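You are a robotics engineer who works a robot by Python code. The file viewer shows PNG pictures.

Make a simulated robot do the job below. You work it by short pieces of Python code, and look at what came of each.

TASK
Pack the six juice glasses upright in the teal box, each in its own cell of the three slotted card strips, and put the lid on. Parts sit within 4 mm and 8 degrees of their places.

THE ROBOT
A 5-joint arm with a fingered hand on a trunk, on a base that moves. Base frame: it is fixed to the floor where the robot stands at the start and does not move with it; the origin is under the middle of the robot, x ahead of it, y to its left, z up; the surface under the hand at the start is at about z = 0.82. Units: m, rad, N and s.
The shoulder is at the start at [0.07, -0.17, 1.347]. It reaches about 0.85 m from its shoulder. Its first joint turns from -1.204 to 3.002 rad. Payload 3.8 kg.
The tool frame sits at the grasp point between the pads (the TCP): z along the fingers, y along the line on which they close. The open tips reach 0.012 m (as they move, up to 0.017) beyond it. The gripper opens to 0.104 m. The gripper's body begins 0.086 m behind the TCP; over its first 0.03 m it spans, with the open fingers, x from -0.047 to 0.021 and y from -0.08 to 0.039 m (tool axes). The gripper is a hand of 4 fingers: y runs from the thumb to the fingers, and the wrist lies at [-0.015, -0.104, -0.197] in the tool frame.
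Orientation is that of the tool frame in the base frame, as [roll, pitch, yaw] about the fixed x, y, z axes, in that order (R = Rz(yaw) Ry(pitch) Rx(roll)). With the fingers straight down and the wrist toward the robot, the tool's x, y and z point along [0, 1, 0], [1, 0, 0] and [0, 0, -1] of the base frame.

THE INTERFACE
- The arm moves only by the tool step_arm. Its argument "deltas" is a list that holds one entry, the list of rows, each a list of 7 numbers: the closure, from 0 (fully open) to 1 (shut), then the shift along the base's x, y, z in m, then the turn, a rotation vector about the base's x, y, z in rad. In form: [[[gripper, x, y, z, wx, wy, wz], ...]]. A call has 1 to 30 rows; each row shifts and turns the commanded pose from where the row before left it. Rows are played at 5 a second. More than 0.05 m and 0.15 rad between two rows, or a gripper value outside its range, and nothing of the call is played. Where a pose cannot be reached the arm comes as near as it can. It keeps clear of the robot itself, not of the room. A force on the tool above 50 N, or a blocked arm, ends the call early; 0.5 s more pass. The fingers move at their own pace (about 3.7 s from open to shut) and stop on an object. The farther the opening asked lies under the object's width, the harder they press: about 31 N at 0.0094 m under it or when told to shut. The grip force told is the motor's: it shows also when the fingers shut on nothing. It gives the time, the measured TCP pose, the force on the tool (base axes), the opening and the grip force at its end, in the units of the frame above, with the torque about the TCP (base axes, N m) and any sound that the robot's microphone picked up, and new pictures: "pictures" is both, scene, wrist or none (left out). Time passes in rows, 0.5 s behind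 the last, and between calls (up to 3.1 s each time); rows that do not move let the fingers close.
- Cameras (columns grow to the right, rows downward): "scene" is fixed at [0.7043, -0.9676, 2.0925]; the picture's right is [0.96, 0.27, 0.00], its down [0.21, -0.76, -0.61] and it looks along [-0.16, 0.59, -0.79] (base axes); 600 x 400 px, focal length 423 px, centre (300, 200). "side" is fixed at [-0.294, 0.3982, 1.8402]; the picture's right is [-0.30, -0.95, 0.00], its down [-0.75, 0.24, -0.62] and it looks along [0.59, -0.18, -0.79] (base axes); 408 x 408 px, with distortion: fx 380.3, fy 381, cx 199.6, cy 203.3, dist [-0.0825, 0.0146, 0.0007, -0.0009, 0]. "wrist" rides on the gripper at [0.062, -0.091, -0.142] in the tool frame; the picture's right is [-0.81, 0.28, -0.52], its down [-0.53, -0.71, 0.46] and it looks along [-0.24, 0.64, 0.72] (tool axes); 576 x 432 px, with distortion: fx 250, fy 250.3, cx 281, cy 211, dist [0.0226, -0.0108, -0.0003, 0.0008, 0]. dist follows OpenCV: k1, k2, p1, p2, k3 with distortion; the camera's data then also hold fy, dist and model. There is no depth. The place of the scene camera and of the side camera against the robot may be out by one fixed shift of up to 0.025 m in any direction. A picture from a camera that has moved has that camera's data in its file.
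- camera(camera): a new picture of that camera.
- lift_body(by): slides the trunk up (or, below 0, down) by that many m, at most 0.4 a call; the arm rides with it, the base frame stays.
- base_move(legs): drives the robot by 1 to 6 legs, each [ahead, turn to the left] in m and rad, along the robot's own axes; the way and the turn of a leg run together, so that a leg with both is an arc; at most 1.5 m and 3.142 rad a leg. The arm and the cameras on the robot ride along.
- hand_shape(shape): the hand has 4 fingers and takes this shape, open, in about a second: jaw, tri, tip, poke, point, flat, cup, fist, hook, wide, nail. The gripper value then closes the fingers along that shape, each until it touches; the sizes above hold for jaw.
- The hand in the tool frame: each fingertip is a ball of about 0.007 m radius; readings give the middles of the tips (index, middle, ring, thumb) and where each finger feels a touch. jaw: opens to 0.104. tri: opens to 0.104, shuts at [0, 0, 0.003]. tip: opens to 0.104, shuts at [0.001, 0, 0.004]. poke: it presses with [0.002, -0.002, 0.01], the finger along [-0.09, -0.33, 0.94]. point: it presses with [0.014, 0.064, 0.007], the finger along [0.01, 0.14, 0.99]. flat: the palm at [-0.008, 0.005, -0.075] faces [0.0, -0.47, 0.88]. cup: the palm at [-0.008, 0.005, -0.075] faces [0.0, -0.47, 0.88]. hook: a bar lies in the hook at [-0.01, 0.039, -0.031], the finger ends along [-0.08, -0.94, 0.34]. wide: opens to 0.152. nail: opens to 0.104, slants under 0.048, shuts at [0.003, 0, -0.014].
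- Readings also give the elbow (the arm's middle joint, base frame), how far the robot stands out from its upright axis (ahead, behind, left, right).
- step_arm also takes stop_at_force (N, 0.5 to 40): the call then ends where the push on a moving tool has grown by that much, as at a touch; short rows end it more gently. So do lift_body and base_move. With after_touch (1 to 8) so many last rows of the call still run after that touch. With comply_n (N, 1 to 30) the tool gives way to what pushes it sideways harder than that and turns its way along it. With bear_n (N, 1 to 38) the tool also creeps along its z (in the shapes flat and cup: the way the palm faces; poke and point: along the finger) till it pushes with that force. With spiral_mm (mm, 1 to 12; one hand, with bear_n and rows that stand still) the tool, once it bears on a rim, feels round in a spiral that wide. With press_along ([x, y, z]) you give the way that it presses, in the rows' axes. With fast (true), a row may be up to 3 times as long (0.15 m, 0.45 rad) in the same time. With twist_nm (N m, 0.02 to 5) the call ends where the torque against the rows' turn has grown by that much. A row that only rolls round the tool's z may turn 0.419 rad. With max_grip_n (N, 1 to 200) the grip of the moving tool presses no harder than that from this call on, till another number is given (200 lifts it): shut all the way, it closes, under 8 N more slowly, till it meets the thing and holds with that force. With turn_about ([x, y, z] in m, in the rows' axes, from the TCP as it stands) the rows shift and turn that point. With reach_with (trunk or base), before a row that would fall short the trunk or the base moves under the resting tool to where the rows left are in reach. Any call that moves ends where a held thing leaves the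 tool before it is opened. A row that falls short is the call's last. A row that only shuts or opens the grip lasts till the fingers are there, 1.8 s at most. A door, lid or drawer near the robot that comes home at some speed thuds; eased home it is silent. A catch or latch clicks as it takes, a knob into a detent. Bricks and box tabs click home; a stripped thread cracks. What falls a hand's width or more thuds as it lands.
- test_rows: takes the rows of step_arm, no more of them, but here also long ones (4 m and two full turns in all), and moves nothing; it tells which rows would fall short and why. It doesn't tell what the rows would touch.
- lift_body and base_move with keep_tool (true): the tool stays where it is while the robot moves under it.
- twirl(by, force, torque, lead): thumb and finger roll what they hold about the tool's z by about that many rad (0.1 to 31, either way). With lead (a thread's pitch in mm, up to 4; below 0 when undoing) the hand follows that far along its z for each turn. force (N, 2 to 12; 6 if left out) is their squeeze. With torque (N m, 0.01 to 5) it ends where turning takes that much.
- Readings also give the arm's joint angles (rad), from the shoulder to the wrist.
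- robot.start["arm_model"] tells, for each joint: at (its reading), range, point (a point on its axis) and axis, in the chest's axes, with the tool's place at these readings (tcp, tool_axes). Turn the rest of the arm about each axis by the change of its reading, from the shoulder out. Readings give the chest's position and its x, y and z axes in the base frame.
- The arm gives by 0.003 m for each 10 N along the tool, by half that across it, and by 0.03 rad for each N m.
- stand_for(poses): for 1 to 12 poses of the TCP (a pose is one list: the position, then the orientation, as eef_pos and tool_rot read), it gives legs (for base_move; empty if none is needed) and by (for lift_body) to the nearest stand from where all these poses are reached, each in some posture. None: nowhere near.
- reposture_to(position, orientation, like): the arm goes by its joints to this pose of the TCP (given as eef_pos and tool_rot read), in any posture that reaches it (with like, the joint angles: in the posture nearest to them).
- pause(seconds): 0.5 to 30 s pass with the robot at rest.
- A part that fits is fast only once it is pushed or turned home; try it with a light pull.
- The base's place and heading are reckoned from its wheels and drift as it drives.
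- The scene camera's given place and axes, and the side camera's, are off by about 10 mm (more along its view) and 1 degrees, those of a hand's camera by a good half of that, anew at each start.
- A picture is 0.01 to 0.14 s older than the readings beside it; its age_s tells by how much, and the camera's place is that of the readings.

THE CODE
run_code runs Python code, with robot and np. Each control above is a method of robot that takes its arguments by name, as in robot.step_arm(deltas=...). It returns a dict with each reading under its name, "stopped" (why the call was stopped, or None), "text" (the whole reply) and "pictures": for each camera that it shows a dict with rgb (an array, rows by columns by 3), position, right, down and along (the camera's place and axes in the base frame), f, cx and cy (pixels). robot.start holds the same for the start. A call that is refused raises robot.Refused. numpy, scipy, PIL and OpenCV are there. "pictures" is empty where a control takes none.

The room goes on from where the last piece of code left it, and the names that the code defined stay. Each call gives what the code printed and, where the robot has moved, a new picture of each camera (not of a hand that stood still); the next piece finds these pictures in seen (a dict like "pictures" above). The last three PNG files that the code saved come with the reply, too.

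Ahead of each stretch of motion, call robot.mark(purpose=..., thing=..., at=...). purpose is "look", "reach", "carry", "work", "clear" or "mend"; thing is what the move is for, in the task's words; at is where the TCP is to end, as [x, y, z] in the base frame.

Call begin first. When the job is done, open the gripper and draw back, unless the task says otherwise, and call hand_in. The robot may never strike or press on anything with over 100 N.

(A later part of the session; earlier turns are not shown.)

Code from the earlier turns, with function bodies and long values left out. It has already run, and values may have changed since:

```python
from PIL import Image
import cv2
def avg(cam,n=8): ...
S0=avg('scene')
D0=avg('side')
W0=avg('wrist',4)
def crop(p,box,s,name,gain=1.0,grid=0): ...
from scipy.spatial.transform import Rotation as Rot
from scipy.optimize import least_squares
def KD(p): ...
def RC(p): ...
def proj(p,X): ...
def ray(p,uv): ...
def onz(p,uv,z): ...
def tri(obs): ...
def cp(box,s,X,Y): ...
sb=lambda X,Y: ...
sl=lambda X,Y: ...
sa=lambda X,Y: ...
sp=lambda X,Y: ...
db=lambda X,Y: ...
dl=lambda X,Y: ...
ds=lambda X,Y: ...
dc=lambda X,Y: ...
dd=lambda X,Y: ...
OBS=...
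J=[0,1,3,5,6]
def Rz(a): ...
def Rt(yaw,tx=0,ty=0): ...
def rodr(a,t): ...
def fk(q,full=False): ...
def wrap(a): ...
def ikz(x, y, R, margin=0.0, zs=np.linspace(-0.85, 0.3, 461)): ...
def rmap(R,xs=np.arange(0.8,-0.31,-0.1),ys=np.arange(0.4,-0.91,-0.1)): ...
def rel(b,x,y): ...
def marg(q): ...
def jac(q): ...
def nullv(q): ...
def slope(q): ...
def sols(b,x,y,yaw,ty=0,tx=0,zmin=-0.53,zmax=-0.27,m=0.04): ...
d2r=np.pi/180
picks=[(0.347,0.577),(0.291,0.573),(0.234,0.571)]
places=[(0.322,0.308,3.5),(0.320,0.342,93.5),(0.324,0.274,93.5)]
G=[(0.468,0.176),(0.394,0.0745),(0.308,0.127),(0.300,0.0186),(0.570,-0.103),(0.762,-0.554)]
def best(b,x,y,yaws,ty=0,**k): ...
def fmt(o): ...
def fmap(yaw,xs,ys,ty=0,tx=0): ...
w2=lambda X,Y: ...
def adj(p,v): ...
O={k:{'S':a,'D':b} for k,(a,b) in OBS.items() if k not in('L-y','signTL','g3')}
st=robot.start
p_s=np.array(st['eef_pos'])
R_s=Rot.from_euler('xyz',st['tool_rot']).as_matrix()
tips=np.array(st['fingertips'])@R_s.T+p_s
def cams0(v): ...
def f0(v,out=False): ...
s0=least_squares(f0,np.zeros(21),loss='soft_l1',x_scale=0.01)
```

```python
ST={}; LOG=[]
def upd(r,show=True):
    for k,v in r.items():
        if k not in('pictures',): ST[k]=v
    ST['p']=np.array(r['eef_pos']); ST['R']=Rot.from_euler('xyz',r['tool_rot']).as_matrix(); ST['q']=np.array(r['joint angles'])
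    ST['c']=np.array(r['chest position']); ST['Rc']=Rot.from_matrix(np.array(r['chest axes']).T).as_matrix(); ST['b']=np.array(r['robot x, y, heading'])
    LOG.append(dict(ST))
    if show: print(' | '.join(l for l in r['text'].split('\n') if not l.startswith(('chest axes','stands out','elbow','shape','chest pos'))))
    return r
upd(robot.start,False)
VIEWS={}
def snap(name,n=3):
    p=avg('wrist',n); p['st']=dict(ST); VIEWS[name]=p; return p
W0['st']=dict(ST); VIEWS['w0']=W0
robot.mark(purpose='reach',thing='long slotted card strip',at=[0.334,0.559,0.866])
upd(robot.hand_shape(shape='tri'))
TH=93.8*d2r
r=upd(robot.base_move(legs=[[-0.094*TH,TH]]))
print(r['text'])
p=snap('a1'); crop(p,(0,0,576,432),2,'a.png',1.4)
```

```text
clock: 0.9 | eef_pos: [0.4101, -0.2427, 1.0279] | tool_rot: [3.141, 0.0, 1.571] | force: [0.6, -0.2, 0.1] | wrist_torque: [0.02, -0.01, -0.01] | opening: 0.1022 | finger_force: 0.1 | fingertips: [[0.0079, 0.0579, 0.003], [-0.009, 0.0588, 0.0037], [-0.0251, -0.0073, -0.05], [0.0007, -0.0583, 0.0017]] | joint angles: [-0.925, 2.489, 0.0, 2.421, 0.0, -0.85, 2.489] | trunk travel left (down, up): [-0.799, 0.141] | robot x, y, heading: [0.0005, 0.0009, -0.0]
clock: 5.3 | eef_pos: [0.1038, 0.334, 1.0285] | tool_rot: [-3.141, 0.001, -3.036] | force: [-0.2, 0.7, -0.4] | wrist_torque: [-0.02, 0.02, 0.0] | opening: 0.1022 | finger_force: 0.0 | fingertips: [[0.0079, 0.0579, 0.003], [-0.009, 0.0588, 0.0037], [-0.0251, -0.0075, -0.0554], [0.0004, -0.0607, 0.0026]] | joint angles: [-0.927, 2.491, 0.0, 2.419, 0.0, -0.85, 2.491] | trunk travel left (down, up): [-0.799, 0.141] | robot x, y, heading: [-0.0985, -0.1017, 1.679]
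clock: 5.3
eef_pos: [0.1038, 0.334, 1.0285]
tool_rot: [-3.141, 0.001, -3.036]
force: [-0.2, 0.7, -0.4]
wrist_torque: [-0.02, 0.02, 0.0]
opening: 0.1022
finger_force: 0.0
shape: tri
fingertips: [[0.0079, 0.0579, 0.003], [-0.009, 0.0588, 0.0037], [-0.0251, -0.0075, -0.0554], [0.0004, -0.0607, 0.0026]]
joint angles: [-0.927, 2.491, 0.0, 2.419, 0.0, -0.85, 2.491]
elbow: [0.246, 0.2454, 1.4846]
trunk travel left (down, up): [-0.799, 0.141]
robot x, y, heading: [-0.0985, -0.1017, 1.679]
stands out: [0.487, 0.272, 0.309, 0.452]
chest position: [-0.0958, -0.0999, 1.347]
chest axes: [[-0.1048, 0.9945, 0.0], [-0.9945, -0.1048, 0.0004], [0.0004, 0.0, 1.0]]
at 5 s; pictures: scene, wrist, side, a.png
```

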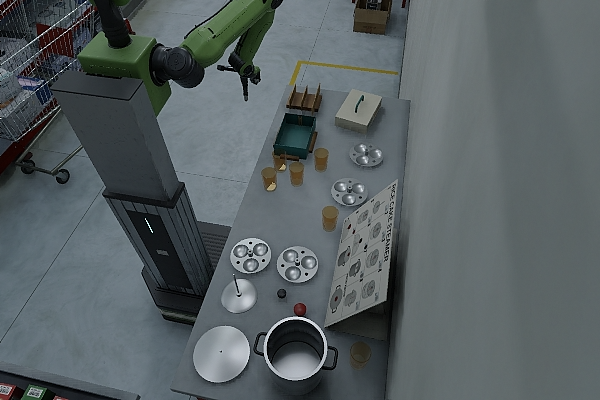

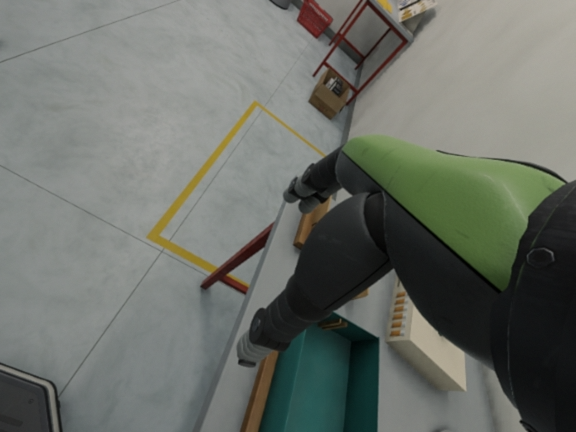

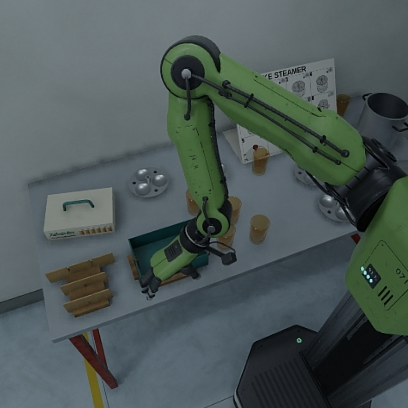

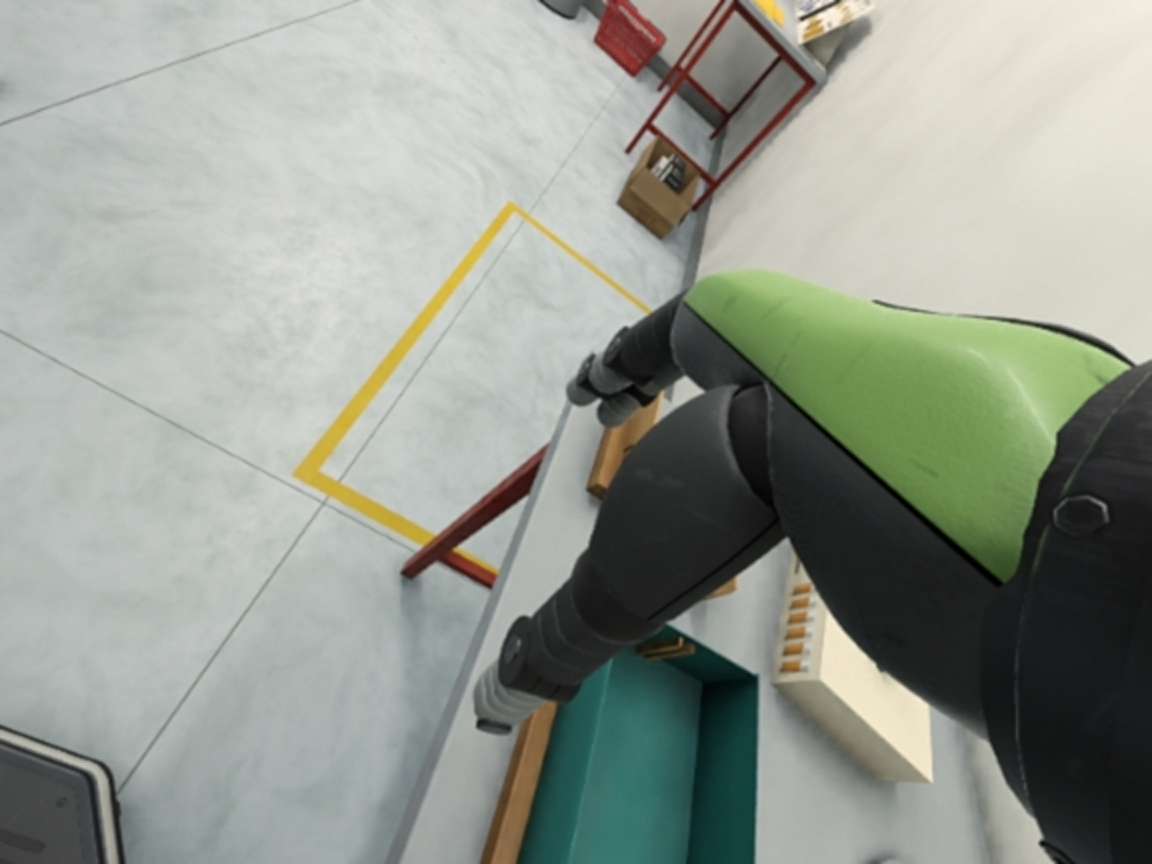

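```python
def wfk(q,dz=0):
    p,R,_=fk(q); return ST['c']+ST['Rc']@p+[0,0,dz], ST['Rc']@R
def qnow():
    # joints that best explain the measured tool pose
    return ST['q'].copy()
def refine(q,x,y,R):
    q=q.copy()
    for i in range(8):
        p,Rq,_=fk(q); e=np.r_[x-p[0],y-p[1],Rot.from_matrix(R@Rq.T).as_rotvec()]
        q[J]+=np.linalg.lstsq(jac(q)[[0,1,3,4,5]],e,rcond=1e-3)[0]
    return q
def qrel(x,y,R,like=None):
    like=ST['q'] if like is None else like
    o=[q for z,q in ikz(x,y,R) if z<-0.15]
    if not o: return None
    return refine(min(o,key=lambda q:np.abs(q-like).sum()),x,y,R)
def offs():
    p,R=wfk(ST['q']); return ST['p']-p, Rot.from_matrix(ST['R']@R.T).as_rotvec()
def qworld(x,y,R,like=None):
    dp,dr=offs(); P=ST['Rc'].T@(np.array([x,y,ST['p'][2]])-dp-ST['c'])
    return qrel(P[0],P[1],ST['Rc'].T@Rot.from_rotvec(-dr).as_matrix()@R,like)
GR=[0.0]
def mkrows(qs,g=None,vp=0.035,vr=0.11,vq=0.12,nmin=2,q_from=None):
    from scipy.interpolate import PchipInterpolator
    qs=np.array([ST['q'] if q_from is None else q_from]+list(qs)); d=np.r_[0,np.cumsum(np.linalg.norm(np.diff(qs,axis=0),axis=1)+1e-6)]
    sp_=PchipInterpolator(d/d[-1],qs,axis=0) if len(qs)>2 else (lambda s:qs[0]+s*(qs[1]-qs[0]))
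    g=GR[0] if g is None else g
    for n in range(nmin,61):
        w=np.minimum(np.minimum(np.arange(1,n+1),np.arange(n,0,-1))/2.5,1); s=np.r_[0,np.cumsum(w)]/w.sum()
        Q=[sp_(x) for x in s]; F=[wfk(q) for q in Q]
        rows=np.array([np.r_[g,F[i+1][0]-F[i][0],Rot.from_matrix(F[i+1][1]@F[i][1].T).as_rotvec()] for i in range(n)])
        if np.linalg.norm(rows[:,1:4],axis=1).max()<=vp and np.linalg.norm(rows[:,4:],axis=1).max()<=vr and np.abs(np.diff(Q,axis=0)).max()<=vq: break
    return rows,Q
def showpath(Q,step=2):
    for q in list(Q[::step])+[Q[-1]]:
        p,R=wfk(q); print(p.round(3),'tilt %.1f yaw %.1f m %.2f'%(np.degrees(np.arccos(-R[2,2])),np.degrees(np.arctan2(R[1,1],R[0,1])),marg(q)))
def go(rows,show=True,**k):
    GR[0]=float(rows[-1][0]); return upd(robot.step_arm(deltas=[np.array(rows).tolist()],**k),show)
def gval(op): return float(np.clip(1-op/0.104,0,1))
def pose():
    R=ST['R']; yaw=np.arctan2(R[1,1],R[0,1]); e=Rot.from_matrix(Rt(yaw).T@R).as_rotvec()
    print('TCP',ST['p'],'yaw %.2f'%np.degrees(yaw),'tilt x,y',np.degrees(e[:2]).round(2),'offs',*offs())
pose()
qL=qrel(0.415,-0.472,Rt(90*d2r)); qm=qrel(0.41,-0.36,Rt(40*d2r))
rows,Q=mkrows([qm,qL],gval(0.034)); showpath(Q); print(len(rows),robot.test_rows(deltas=[rows.tolist()])['text'])
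```

```text
TCP [0.1038 0.334  1.0285] yaw 96.05 tilt x,y [ 0.03 -0.06] offs [ 0.0008 -0.0006  0.0002] [-0.0001 -0.0003  0.0013]
[0.103 0.335 1.028] tilt 0.0 yaw 96.0 m 0.07
[0.116 0.335 1.02 ] tilt 1.3 yaw 98.7 m 0.14
[0.136 0.335 1.005] tilt 2.8 yaw 104.2 m 0.22
[0.155 0.335 0.991] tilt 3.4 yaw 110.6 m 0.25
[0.175 0.336 0.979] tilt 3.1 yaw 117.8 m 0.26
[0.195 0.339 0.971] tilt 2.0 yaw 125.8 m 0.26
[0.216 0.344 0.969] tilt 0.3 yaw 134.7 m 0.26
[0.239 0.35  0.972] tilt 1.5 yaw 144.2 m 0.25
[0.264 0.352 0.976] tilt 2.4 yaw 153.7 m 0.23
[0.291 0.352 0.984] tilt 2.6 yaw 163.6 m 0.19
[0.314 0.353 1.001] tilt 1.9 yaw 173.9 m 0.14
[0.328 0.36  1.025] tilt 0.4 yaw -176.3 m 0.09
[0.33  0.362 1.032] tilt 0.0 yaw -174.0 m 0.08
23 every row is in reach
fingertips at the last pose, as now bent (base frame): [[0.273, 0.347, 1.029], [0.27, 0.364, 1.028], [0.334, 0.387, 1.087], [0.389, 0.367, 1.03]]
at 5 s; pictures: scene, wrist, side
```

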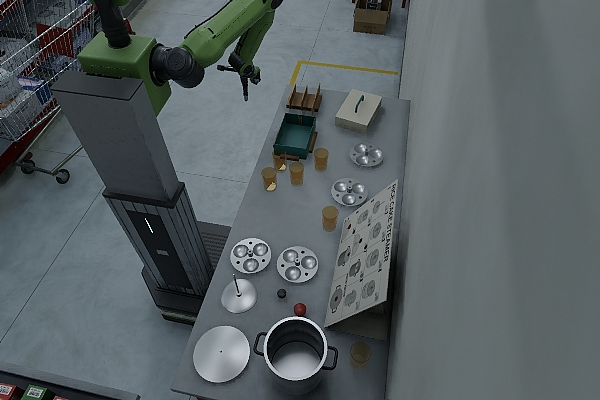

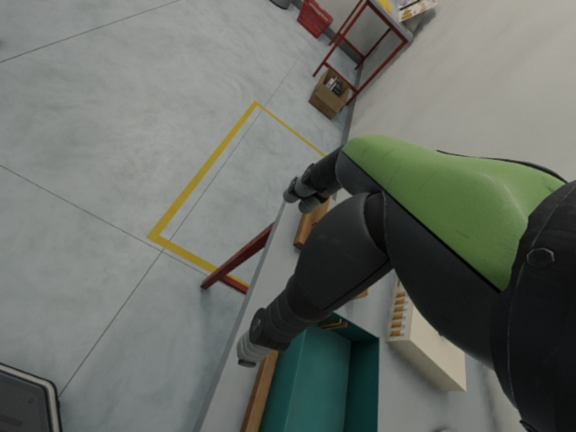

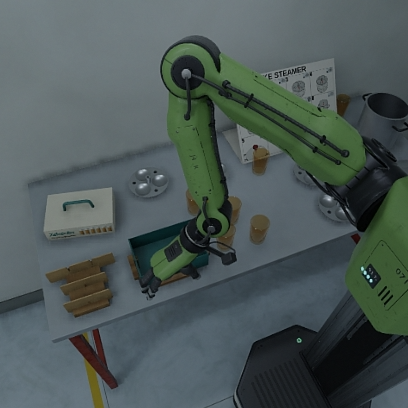

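```python
VIEWS['a1']['S']=avg('scene',4); VIEWS['a1']['D']=avg('side',4)
qm2=qrel(0.41,-0.42,Rt(62*d2r))
rows,Q=mkrows([qm,qm2],gval(0.034),vr=0.13); go(rows); pose()
p=snap('a2'); crop(p,(0,0,576,432),2,'a.png',1.4)
if not ST['stopped']:
    rows,Q=mkrows([qL],vr=0.13); go(rows); pose()
    p=snap('a3'); crop(p,(0,0,576,432),2,'b.png',1.4)
print(qL,ST['q'])
```

```text
clock: 9.5 | eef_pos: [0.2786, 0.3506, 0.9829] | tool_rot: [3.141, -0.004, -1.956] | force: [-0.8, 0.6, -0.2] | wrist_torque: [0.01, 0.0, -0.01] | opening: 0.0342 | finger_force: 0.1 | fingertips: [[0.0101, 0.0241, 0.0039], [-0.0082, 0.0239, 0.0039], [-0.0251, -0.0075, -0.0554], [0.0006, -0.0257, 0.0036]] | joint angles: [-0.955, 1.983, 0.0, 1.525, 0.0, 0.665, 1.082] | joints allow a turn about the tool's z of: [0.0, 0.0] | trunk travel left (down, up): [-0.799, 0.141] | robot x, y, heading: [-0.0985, -0.1016, 1.679]
TCP [0.2786 0.3506 0.9829] yaw 157.93 tilt x,y [-0.03  0.23] offs [-0.0001 -0.0014 -0.0011] [-0.0002  0.0013  0.0001]
clock: 11.4 | eef_pos: [0.3269, 0.3615, 1.0324] | tool_rot: [3.138, 0.006, -1.465] | force: [-0.5, 1.0, 0.1] | wrist_torque: [-0.02, 0.03, 0.02] | opening: 0.0342 | finger_force: 0.1 | fingertips: [[0.0101, 0.0241, 0.0039], [-0.0082, 0.0239, 0.0039], [-0.0251, -0.0075, -0.0554], [0.0006, -0.0257, 0.0036]] | joint angles: [-1.065, 2.136, 0.0, 1.154, 0.0, 1.216, 0.737] | joints allow a turn about the tool's z of: [0.0, -0.175] | trunk travel left (down, up): [-0.799, 0.141] | robot x, y, heading: [-0.0985, -0.1016, 1.679]
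TCP [0.3269 0.3615 1.0324] yaw -173.94 tilt x,y [-0.21 -0.34] offs [-0.0013 -0.0011 -0.0005] [ 0.003  -0.0004  0.0002]
[-1.0702  2.1379  0.      1.148   0.      1.2175  0.7378] [-1.065  2.136  0.     1.154  0.     1.216  0.737]
at 11 s; pictures: scene, wrist, side, a.png, b.png
```

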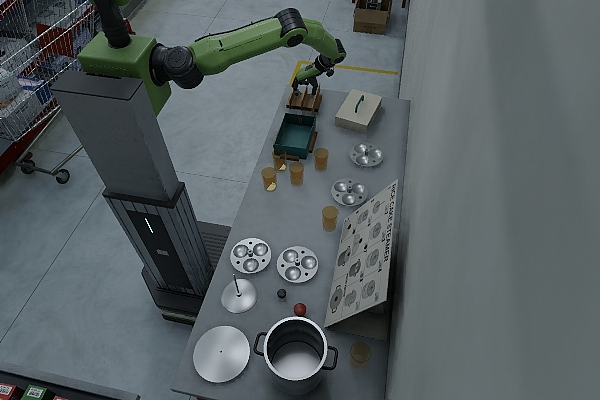

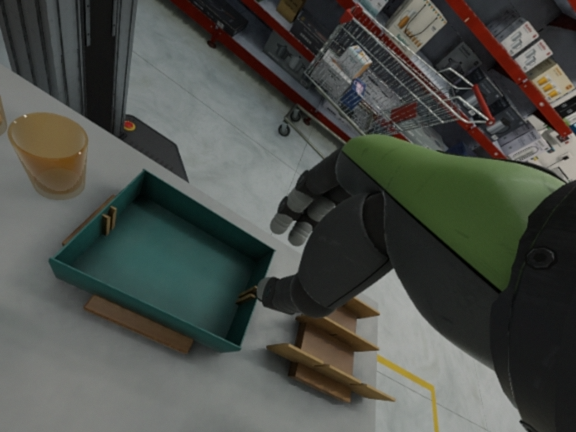

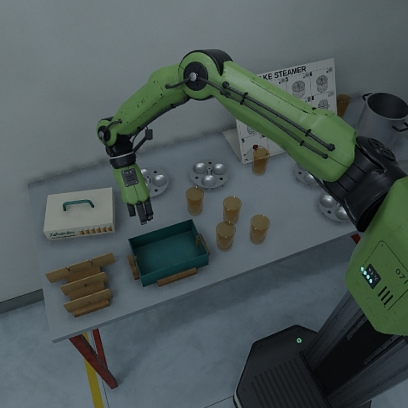

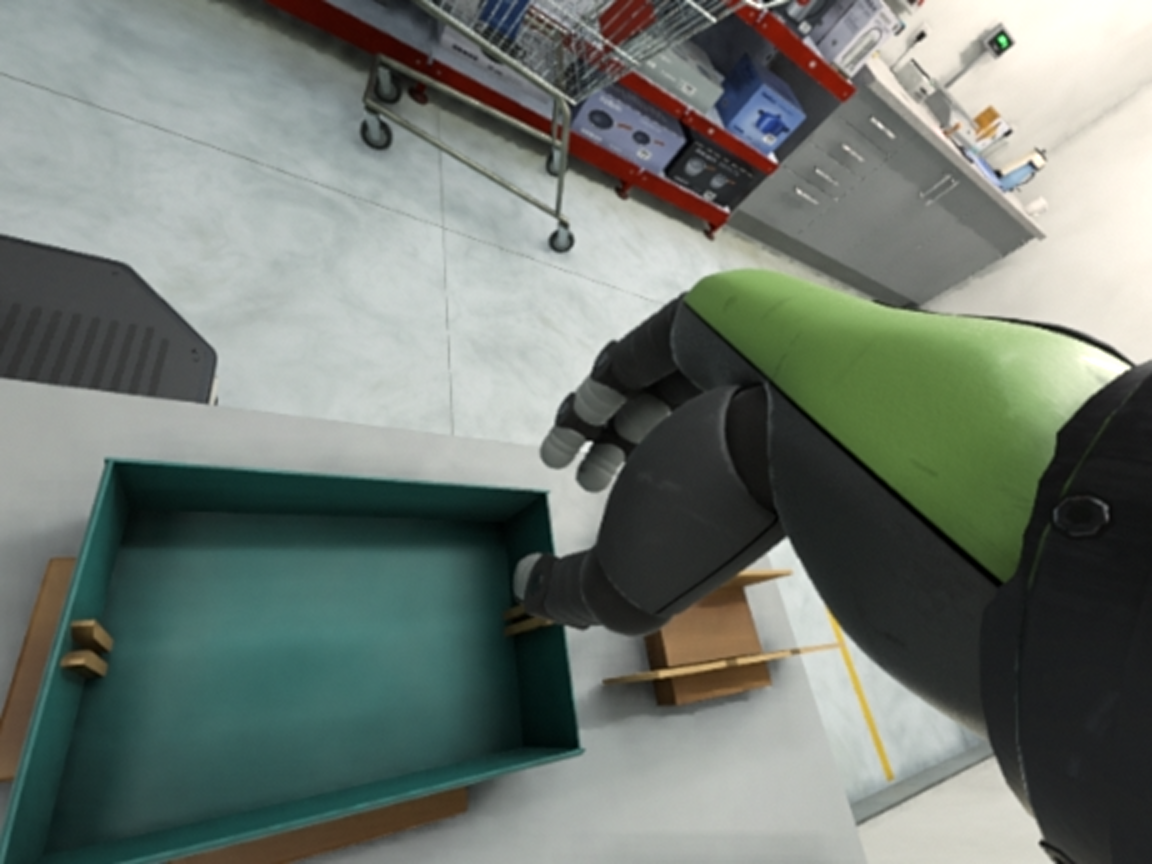

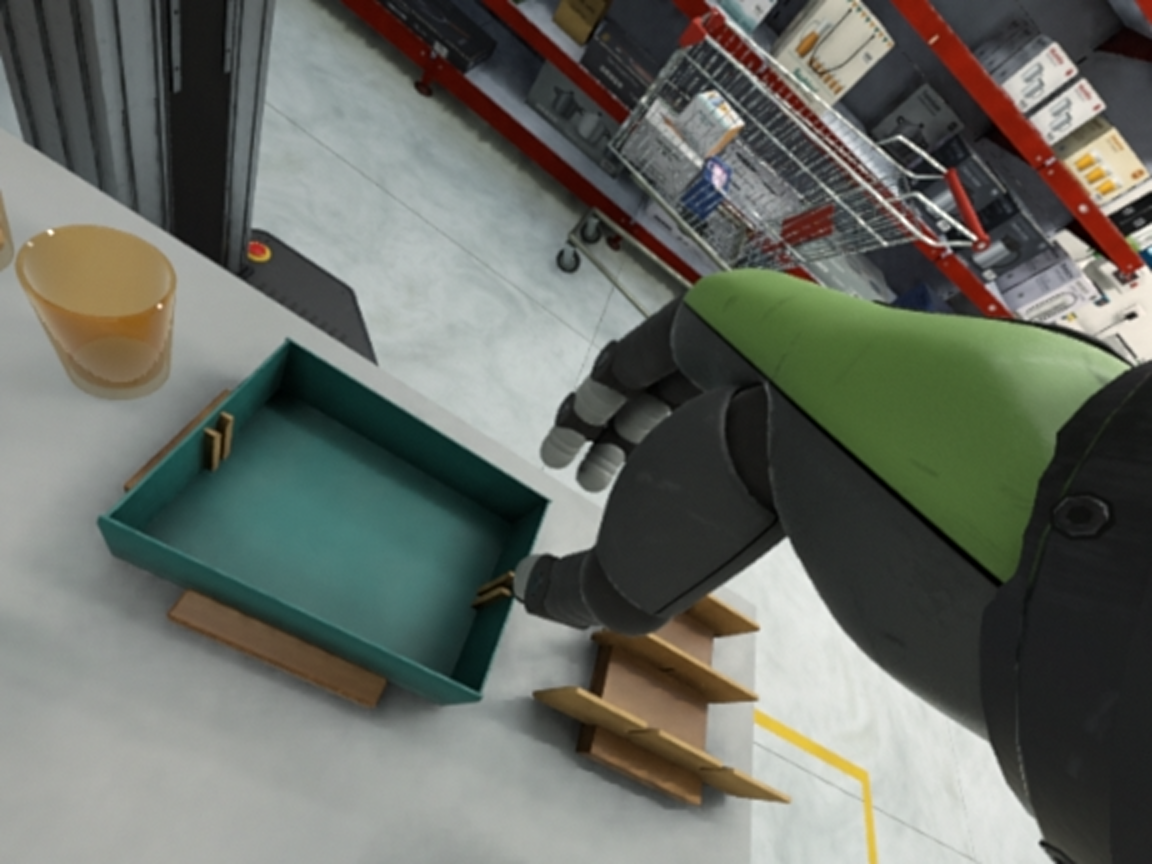

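```python
def tiles(items,name,h=12,s=12,cols=4,gain=1.6,gam=0.8):
    T=[]
    for it in items:
        p,(u,v)=it[0],it[1]; u=int(round(u)); v=int(round(v))
        a=np.pad(np.array(p['rgb'],np.float32),((40,40),(40,40),(0,0)),mode='edge')[v+40-h:v+40+h,u+40-h:u+40+h]
        im=cv2.resize(a,None,fx=s,fy=s,interpolation=cv2.INTER_CUBIC); im=(np.clip(im*gain/255,0,1)**gam*255).astype(np.uint8).copy()
        for x in range(u-h,u+h):
            X=int((x-u+h+0.5)*s)
            if x%5==0: cv2.line(im,(X,0),(X,8),(255,0,0),1); cv2.putText(im,str(x),(X-12,19),0,0.38,(255,0,0),1)
        for y in range(v-h,v+h):
            Y=int((y-v+h+0.5)*s)
            if y%5==0: cv2.line(im,(0,Y),(8,Y),(255,0,0),1); cv2.putText(im,str(y),(9,Y+4),0,0.38,(255,0,0),1)
        for m in ([it[1]] if len(it)<3 else it[2]):
            cv2.circle(im,(int((m[0]-u+h+0.5)*s),int((m[1]-v+h+0.5)*s)),2,(255,0,255),-1)
        im[-1]=255; im[:,-1]=255; T.append(im)
    while len(T)%cols: T.append(T[0]*0)
    Image.fromarray(np.vstack([np.hstack(T[i:i+cols]) for i in range(0,len(T),cols)])).save(name)
V=VIEWS
crop(V['a2'],(15,295,85,355),14,'a.png',2.0)
crop(V['a3'],(230,275,410,415),6,'b.png',1.8)
crop(V['a2'],(240,270,430,385),6,'c.png',1.5)
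for k in V:
    p=V[k]; s=p['st']; print(k,s['R'].T@(p['position']-s['p']),RC(p)@s['R'])
```

```text
w0 [ 0.0611 -0.0897 -0.1432] [[-0.8105  0.2753 -0.5171]
 [-0.5325 -0.7141  0.4545]
 [-0.2441  0.6437  0.7253]]
a1 [ 0.0636 -0.0922 -0.1405] [[-0.8113  0.2737 -0.5166]
 [-0.5314 -0.7136  0.4565]
 [-0.2437  0.6449  0.7244]]
a2 [ 0.0621 -0.0904 -0.1426] [[-0.8111  0.2743 -0.5166]
 [-0.5315 -0.7144  0.4551]
 [-0.2442  0.6437  0.7252]]
a3 [ 0.0619 -0.0925 -0.1428] [[-0.8113  0.2739 -0.5165]
 [-0.5317 -0.7131  0.457 ]
 [-0.2431  0.6454  0.7242]]
at 11 s; pictures: a.png, b.png, c.png
```

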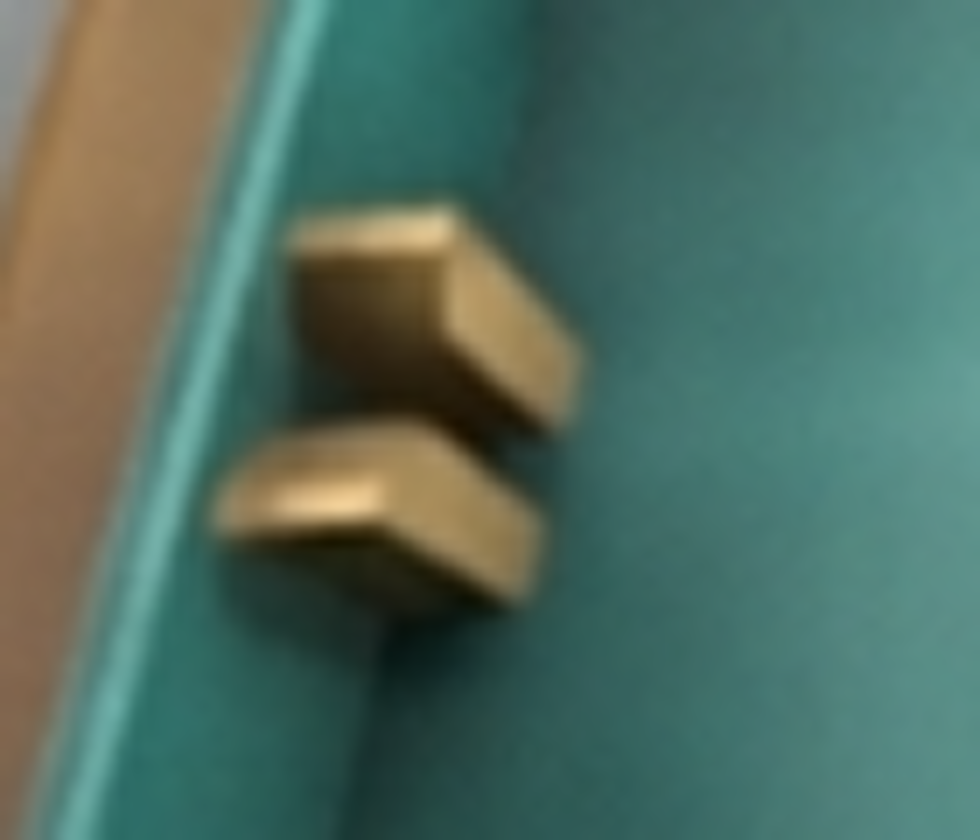

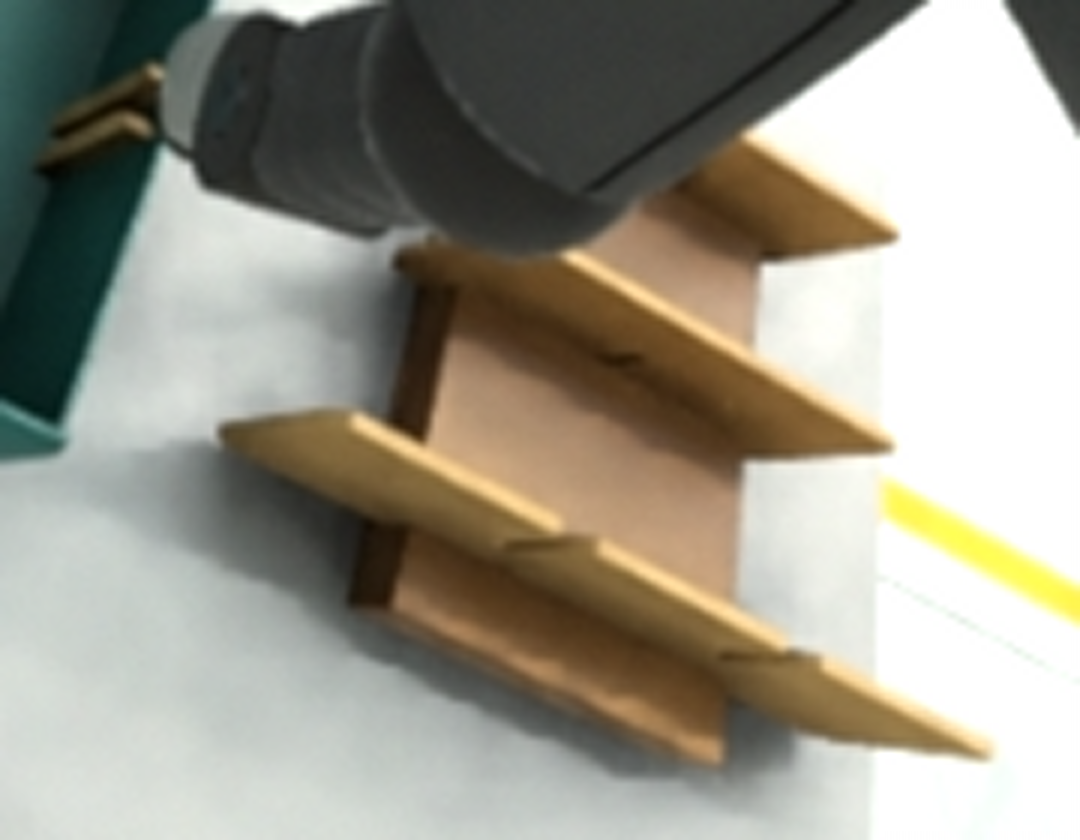

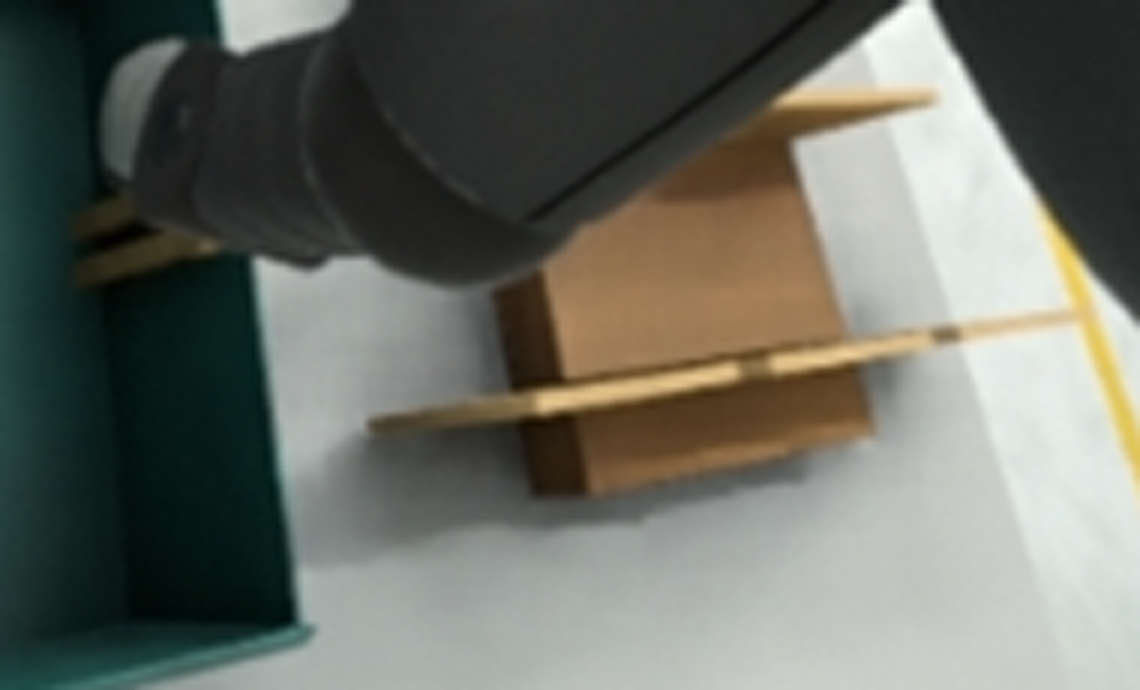

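```python
CT=np.array([0.0622,-0.0912,-0.1423]); CR=Rot.from_matrix(np.array([[-0.8110,0.2743,-0.5167],[-0.5318,-0.7138,0.4558],[-0.2438,0.6444,0.7248]])).as_matrix()
HE=np.zeros(6)
INTR={k:W0[k] for k in('f','fy','cx','cy','dist')}
def camat(p,R,he=None,rgb=None):
    he=HE if he is None else he
    M=CR@Rot.from_rotvec(he[3:6]).as_matrix().T@R.T
    c=dict(INTR); c.update(position=p+R@(CT+he[:3]),right=M[0],down=M[1],along=M[2],rgb=rgb); return c
def ball(c,X,r,n=24):
    d=X-c['position']; d/=np.linalg.norm(d); e1=np.cross(d,[0.3,0.1,1]); e1/=np.linalg.norm(e1); e2=np.cross(d,e1)
    a=np.linspace(0,2*np.pi,n,endpoint=False); return proj(c,X+r*(np.outer(np.cos(a),e1)+np.outer(np.sin(a),e2)))
def tiptiles(names,fn):
    it=[]
    for k in names:
        c=camat(np.zeros(3),np.eye(3))
        for i in(0,1,3):
            X=np.array(V[k]['st']['fingertips'][i]); it.append((V[k],proj(c,X)[0],list(ball(c,X,0.007))+[proj(c,X)[0]])); print(k,i,proj(c,X)[0])
    tiles(it,fn,h=18,s=11,cols=3)
tiptiles(['a1','a3'],'a.png')
```

```text
a1 0 [292.4903 197.7869]
a1 1 [307.6852 207.9651]
a1 3 [251.5922 349.907 ]
a3 0 [278.8509 226.6163]
a3 1 [297.6447 238.8105]
a3 3 [269.5543 291.7869]
at 11 s; pictures: a.png
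```

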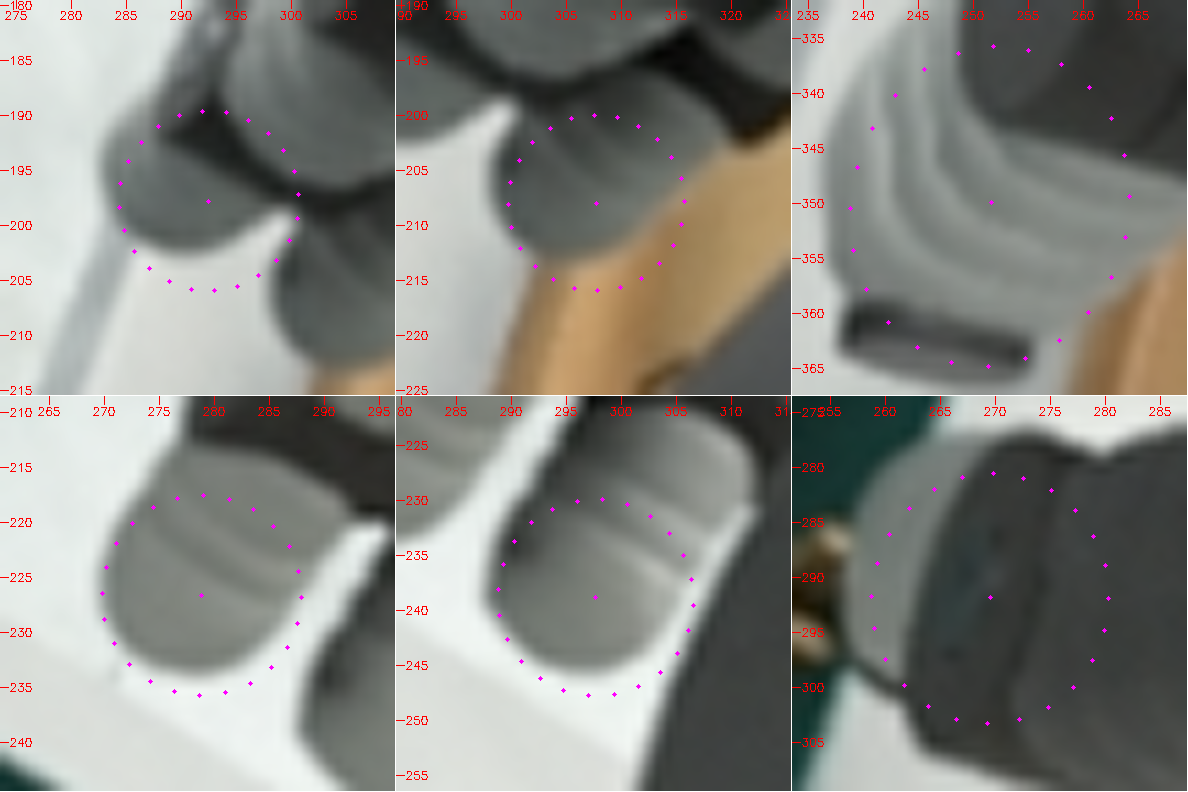

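```python
from scipy.ndimage import map_coordinates, gaussian_filter1d
def hz(st): return 1.3465+(0.141-st['trunk travel left (down, up)'][1])
def toolS(st):
    p,R,_=fk(st['q']); return p+[0,0,hz(st)],R
# stand = pose (u,v,heading) of the robot in the box frame B
def toolB(st,sd):
    p,R=toolS(st); Z=Rz(sd[2]); return Z@p+[sd[0],sd[1],0],Z@R
BW=np.array([0.311,0.2995,4.0*d2r])
def w2b(X): X=np.array(X,float); return Rz(-BW[2])@(np.r_[X,0][:3]-[BW[0],BW[1],0])
def b2w(X): return Rz(BW[2])@np.array(X,float)+[BW[0],BW[1],0]
SD={'a':np.r_[w2b(ST['b'][:2])[:2],1.677-BW[2]]}
for k in('a1','a2','a3'): V[k]['sd']='a'
def camB(k,sd=None,he=None,dv=None):
    v=V[k]; p,R=toolB(v['st'],SD[v['sd']] if sd is None else sd)
    dv=v.get('dv') if dv is None else dv
    if dv is not None: p=p+dv[:3]; R=Rot.from_rotvec(dv[3:]).as_matrix()@R
    return camat(p,R,he,v['rgb'])
BOX=dict(a=0.068,b=0.102,zr=0.878,t=0.0025,zt=0.82)
def samp(img,uv): return np.stack([map_coordinates(img[...,i],[uv[:,1],uv[:,0]],order=1,mode='nearest') for i in range(3)],1)
def handmask(k):
    m=np.zeros((432,576),np.uint8)
    cv2.fillPoly(m,[np.array([(336,150),(350,133),(380,131),(440,146),(520,158),(576,178),(576,432),(515,432),(490,372),(440,342),(392,272),(322,320),(295,314),(296,270),(305,235),(330,205)],np.int32)],1)
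    c=camat(np.zeros(3),np.eye(3)); T=proj(c,V[k]['st']['fingertips'])
    for t,e,w in[(T[0],(305,182),26),((305,182),(345,155),26),(T[1],(335,195),28),(T[3],(315,295),44)]:
        cv2.line(m,tuple(int(x) for x in t),tuple(int(x) for x in e),1,w)
    for poly in V[k].get('occ',[]): cv2.fillPoly(m,[np.array(poly,np.int32)],1)
    return cv2.dilate(m,np.ones((7,7),np.uint8))
def teal(c): return (c[...,1]-c[...,0])/(c[...,1]+8)
def find(c,P0,P1,out,kind,mask=None,w=5,n=30,lo=0.04,hi=0.96,thr=3,chk=None,ch=(1,0,0)):
    res=[]; s=np.arange(-w-3,w+3.01,0.25); H,W_=c['rgb'].shape[:2]
    for f in np.linspace(lo,hi,n):
        X=P0+f*(P1-P0)
        if (X-c['position'])@c['along']<0.03: continue
        uv,u1,u2=proj(c,[X,X+(P1-P0)*1e-3,X+np.array(out)*1e-3])
        if not(4<uv[0]<W_-5 and 4<uv[1]<H-5): continue
        if mask is not None and mask[int(uv[1]),int(uv[0])]: continue
        t=(u1-uv)/np.linalg.norm(u1-uv); nn=np.array([-t[1],t[0]]); nn*=np.sign(nn@(u2-uv))
        col=samp(c['rgb'],uv+np.outer(s,nn))
        if kind=='ridge': g=-gaussian_filter1d(col[:,1],4,order=2)*16
        else: g=gaussian_filter1d(col@np.array(ch),2.5,order=1)*4*kind
        g[:12]=-99; g[-12:]=-99; i=int(np.argmax(g))
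        if g[i]<thr or i<=12 or i>=len(s)-13: continue
        if chk is not None and not chk(col[i-10],col[i+10]): continue
        d=0.5*(g[i-1]-g[i+1])/(g[i-1]-2*g[i]+g[i+1]); res.append(uv+(s[i]+0.25*d)*nn)
    return np.array(res).reshape(-1,2)
def und(c,uv):
    K,d=KD(c); n=cv2.undistortPoints(np.array(uv,float).reshape(-1,1,2),K,d).reshape(-1,2); return np.c_[n,np.ones(len(n))]
def lres(c,N,P0,P1):
    M=np.array([c['right'],c['down'],c['along']]); l=M@np.cross(P0-c['position'],P1-c['position']); return N@l/np.hypot(l[0],l[1])*c['f']
def boxline(B,side,kind):
    o=0 if kind=='sil' else B['t']/2; a,b,z=B['a']-o,B['b']-o,B['zr']
    if side[0]: return np.array([side[0]*a,-b,z]),np.array([side[0]*a,b,z])
    return np.array([-a,side[1]*b,z]),np.array([a,side[1]*b,z])
def boxobs(k,w=5,c=None):
    c=camB(k) if c is None else c; m=handmask(k); o=[]
    for side in[(1,0),(-1,0),(0,1),(0,-1)]:
        out=np.r_[side,0]; P0,P1=boxline(BOX,side,'sil'); kind='sil' if (c['position']-P0)@out<0 else 'ridge'
        P0,P1=boxline(BOX,side,kind)
        if kind=='sil': uv=find(c,P0,P1,out,1,m,w,chk=lambda a,b:teal(a)>0.2 and teal(b)<0.1)
        else: uv=find(c,P0,P1,out,'ridge',m,w,thr=1.5,chk=lambda a,b:teal(a)>0.2 and teal(b)>0.2)
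        if len(uv)>3: o.append((side,kind,uv,und(c,uv)))
    return o
def overlay(c,segs,name,pts=(),s=2,box=None,gain=1.4):
    H,W_=c['rgb'].shape[:2]; x0,y0,x1,y1=box or (0,0,W_,H)
    im=np.clip(cv2.resize(np.array(c['rgb'],np.float32)[y0:y1,x0:x1],None,fx=s,fy=s,interpolation=cv2.INTER_CUBIC)*gain,0,255).astype(np.uint8).copy()
    T=lambda uv:np.round(((np.array(uv)-[x0,y0]+0.5)*s-0.5)*16).astype(np.int32)
    for sg in segs:
        X=np.linspace(sg[0],sg[1],12); X=X[(X-c['position'])@c['along']>0.03]
        if len(X)>1: cv2.polylines(im,[T(np.clip(proj(c,X),-500,1500))],False,sg[2] if len(sg)>2 else (255,0,0),1,cv2.LINE_AA,4)
    for uv in pts: cv2.circle(im,tuple(int(x) for x in T(uv)),24,(255,255,0),-1,cv2.LINE_AA,4)
    Image.fromarray(im).save(name)
def boxsegs(): return [boxline(BOX,s,'sil') for s in[(1,0),(-1,0),(0,1),(0,-1)]]
b3=lambda X,Y:cp((230,275),6,X,Y); c2=lambda X,Y:cp((240,270),6,X,Y)
PT={'Ln':{'a2':c2(537,403),'a3':b3(355,419)},'Lf':{'a2':c2(1078,316),'a3':b3(992,752)},'S1f':{'a2':c2(938,95),'a3':b3(893,444)},
'rk1':{'a2':c2(530,497),'a3':b3(347,604)},'rk2':{'a2':c2(587,494),'a3':b3(390,607)},'rk3':{'a2':c2(876,435),'a3':b3(722,765)},
'wh1':{'a2':w2(376,134),'a3':w2(568,261)},'wh2':{'a2':w2(387,88),'a3':w2(590,234)},'blk':{'a2':w2(469,811),'a3':w2(373,708)}}
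tiles([(V[v],uv) for k,o in PT.items() for v,uv in o.items()],'a.png',h=10,s=10,cols=6,gain=1.2)
for k,o in PT.items(): print(k,*tri([(camB(v),uv) for v,uv in o.items()]))
for k,n in(('a2','b.png'),('a3','c.png')):
    o=boxobs(k,9); overlay(camB(k),boxsegs(),n,np.vstack([x[2] for x in o]))
```

```text
Ln [0.0193 0.1704 0.8807] [array([-0.6,  0.6]), array([ 0.7, -0.3])]
Lf [0.0122 0.3649 0.8728] [array([-0.,  0.]), array([ 0., -0.])]
S1f [-0.0398  0.3213  0.8814] [array([-0.7,  0.9]), array([ 1. , -0.6])]
rk1 [0.0369 0.2156 0.8203] [array([-0.5,  0.6]), array([ 0.7, -0.3])]
rk2 [0.0373 0.2152 0.8395] [array([-0.7,  0.8]), array([ 0.9, -0.4])]
rk3 [0.0339 0.314  0.8401] [array([-0.5,  0.5]), array([ 0.7, -0.3])]
wh1 [-1.4919  0.0934  0.1432] [array([-0.1,  0.5]), array([ 0.2, -0.3])]
wh2 [-1.6764  0.1069  0.1801] [array([-0. ,  1.1]), array([ 0.3, -0.7])]
blk [0.0683 0.0711 0.8379] [array([-1.8,  1.8]), array([ 2. , -0.5])]
Traceback (most recent call last):
  File "code18", line 81, in <module>
    o=boxobs(k,9); overlay(camB(k),boxsegs(),n,np.vstack([x[2] for x in o]))
                                               ~~~~~~~~~^^^^^^^^^^^^^^^^^^^
ValueError: need at least one array to concatenate
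at 11 s; pictures: a.png
```

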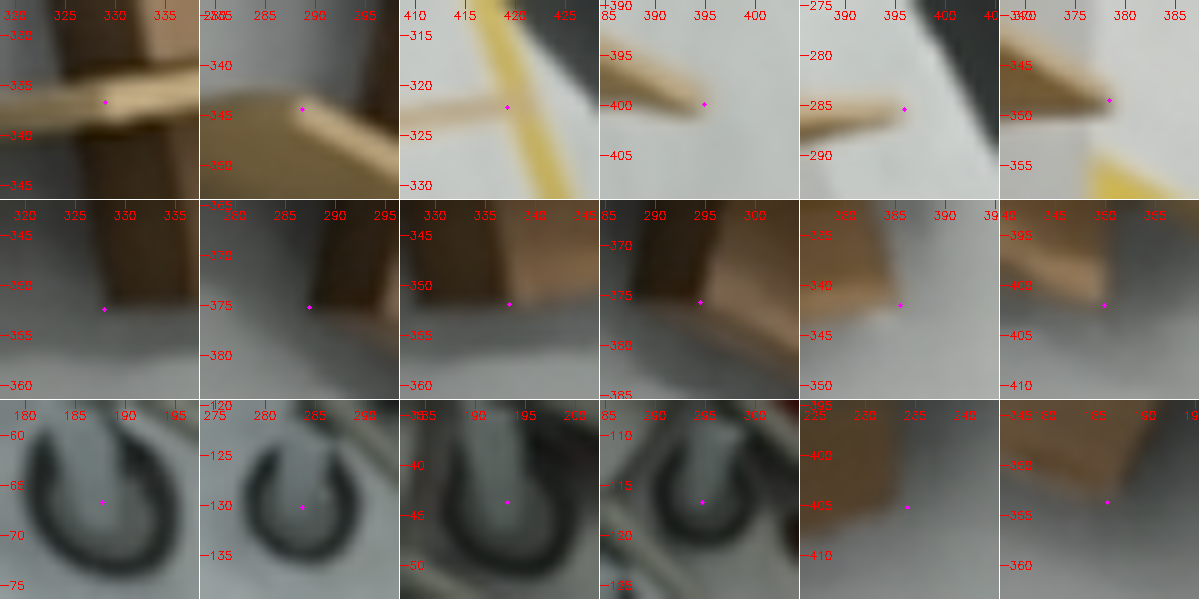

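```python
def corner(s): return np.array([s[0]*BOX['a'],s[1]*BOX['b'],BOX['zr']])
def seed(obs):
    sd=V[obs[0][0]]['sd']
    r=least_squares(lambda x:np.concatenate([proj(camB(k,x),corner(s))[0]-uv for k,s,uv in obs]),SD[sd],x_scale=0.01); print('seed',SD[sd],r.x,r.fun.round(1)); SD[sd]=r.x
seed([('a2',(-1,-1),w2(105,458)),('a2',(-1,1),w2(549,491)),('a2',(1,1),w2(585,750)),('a3',(-1,-1),w2(288,338)),('a3',(-1,1),w2(551,500)),('a3',(1,1),w2(483,700)),('a3',(1,-1),w2(96,519)),('a1',(1,1),w2(759,674))])
for k,n in(('a1','a.png'),('a2','b.png'),('a3','c.png')):
    o=boxobs(k,6); print([(x[0],x[1],len(x[2])) for x in o]); overlay(camB(k),boxsegs(),n,np.vstack([x[2] for x in o]+[np.zeros((1,2))]))
```

```text
seed [-0.4365 -0.3716  1.6072] [-0.4357 -0.3645  1.5675] [-0.4  0.9 -2.3 -0.7 -2.7  1.   0.9  1.8  0.6  0.1  0.1 -0.6  3.9  2.  -0.4  3.7]
[((1, 0), 'sil', 15), ((-1, 0), 'ridge', 13), ((0, 1), 'sil', 17)]
[((1, 0), 'sil', 5), ((-1, 0), 'sil', 30), ((0, 1), 'sil', 16), ((0, -1), 'sil', 7)]
[((1, 0), 'ridge', 30), ((-1, 0), 'sil', 30), ((0, 1), 'sil', 15), ((0, -1), 'sil', 25)]
at 11 s; pictures: a.png, b.png, c.png
```

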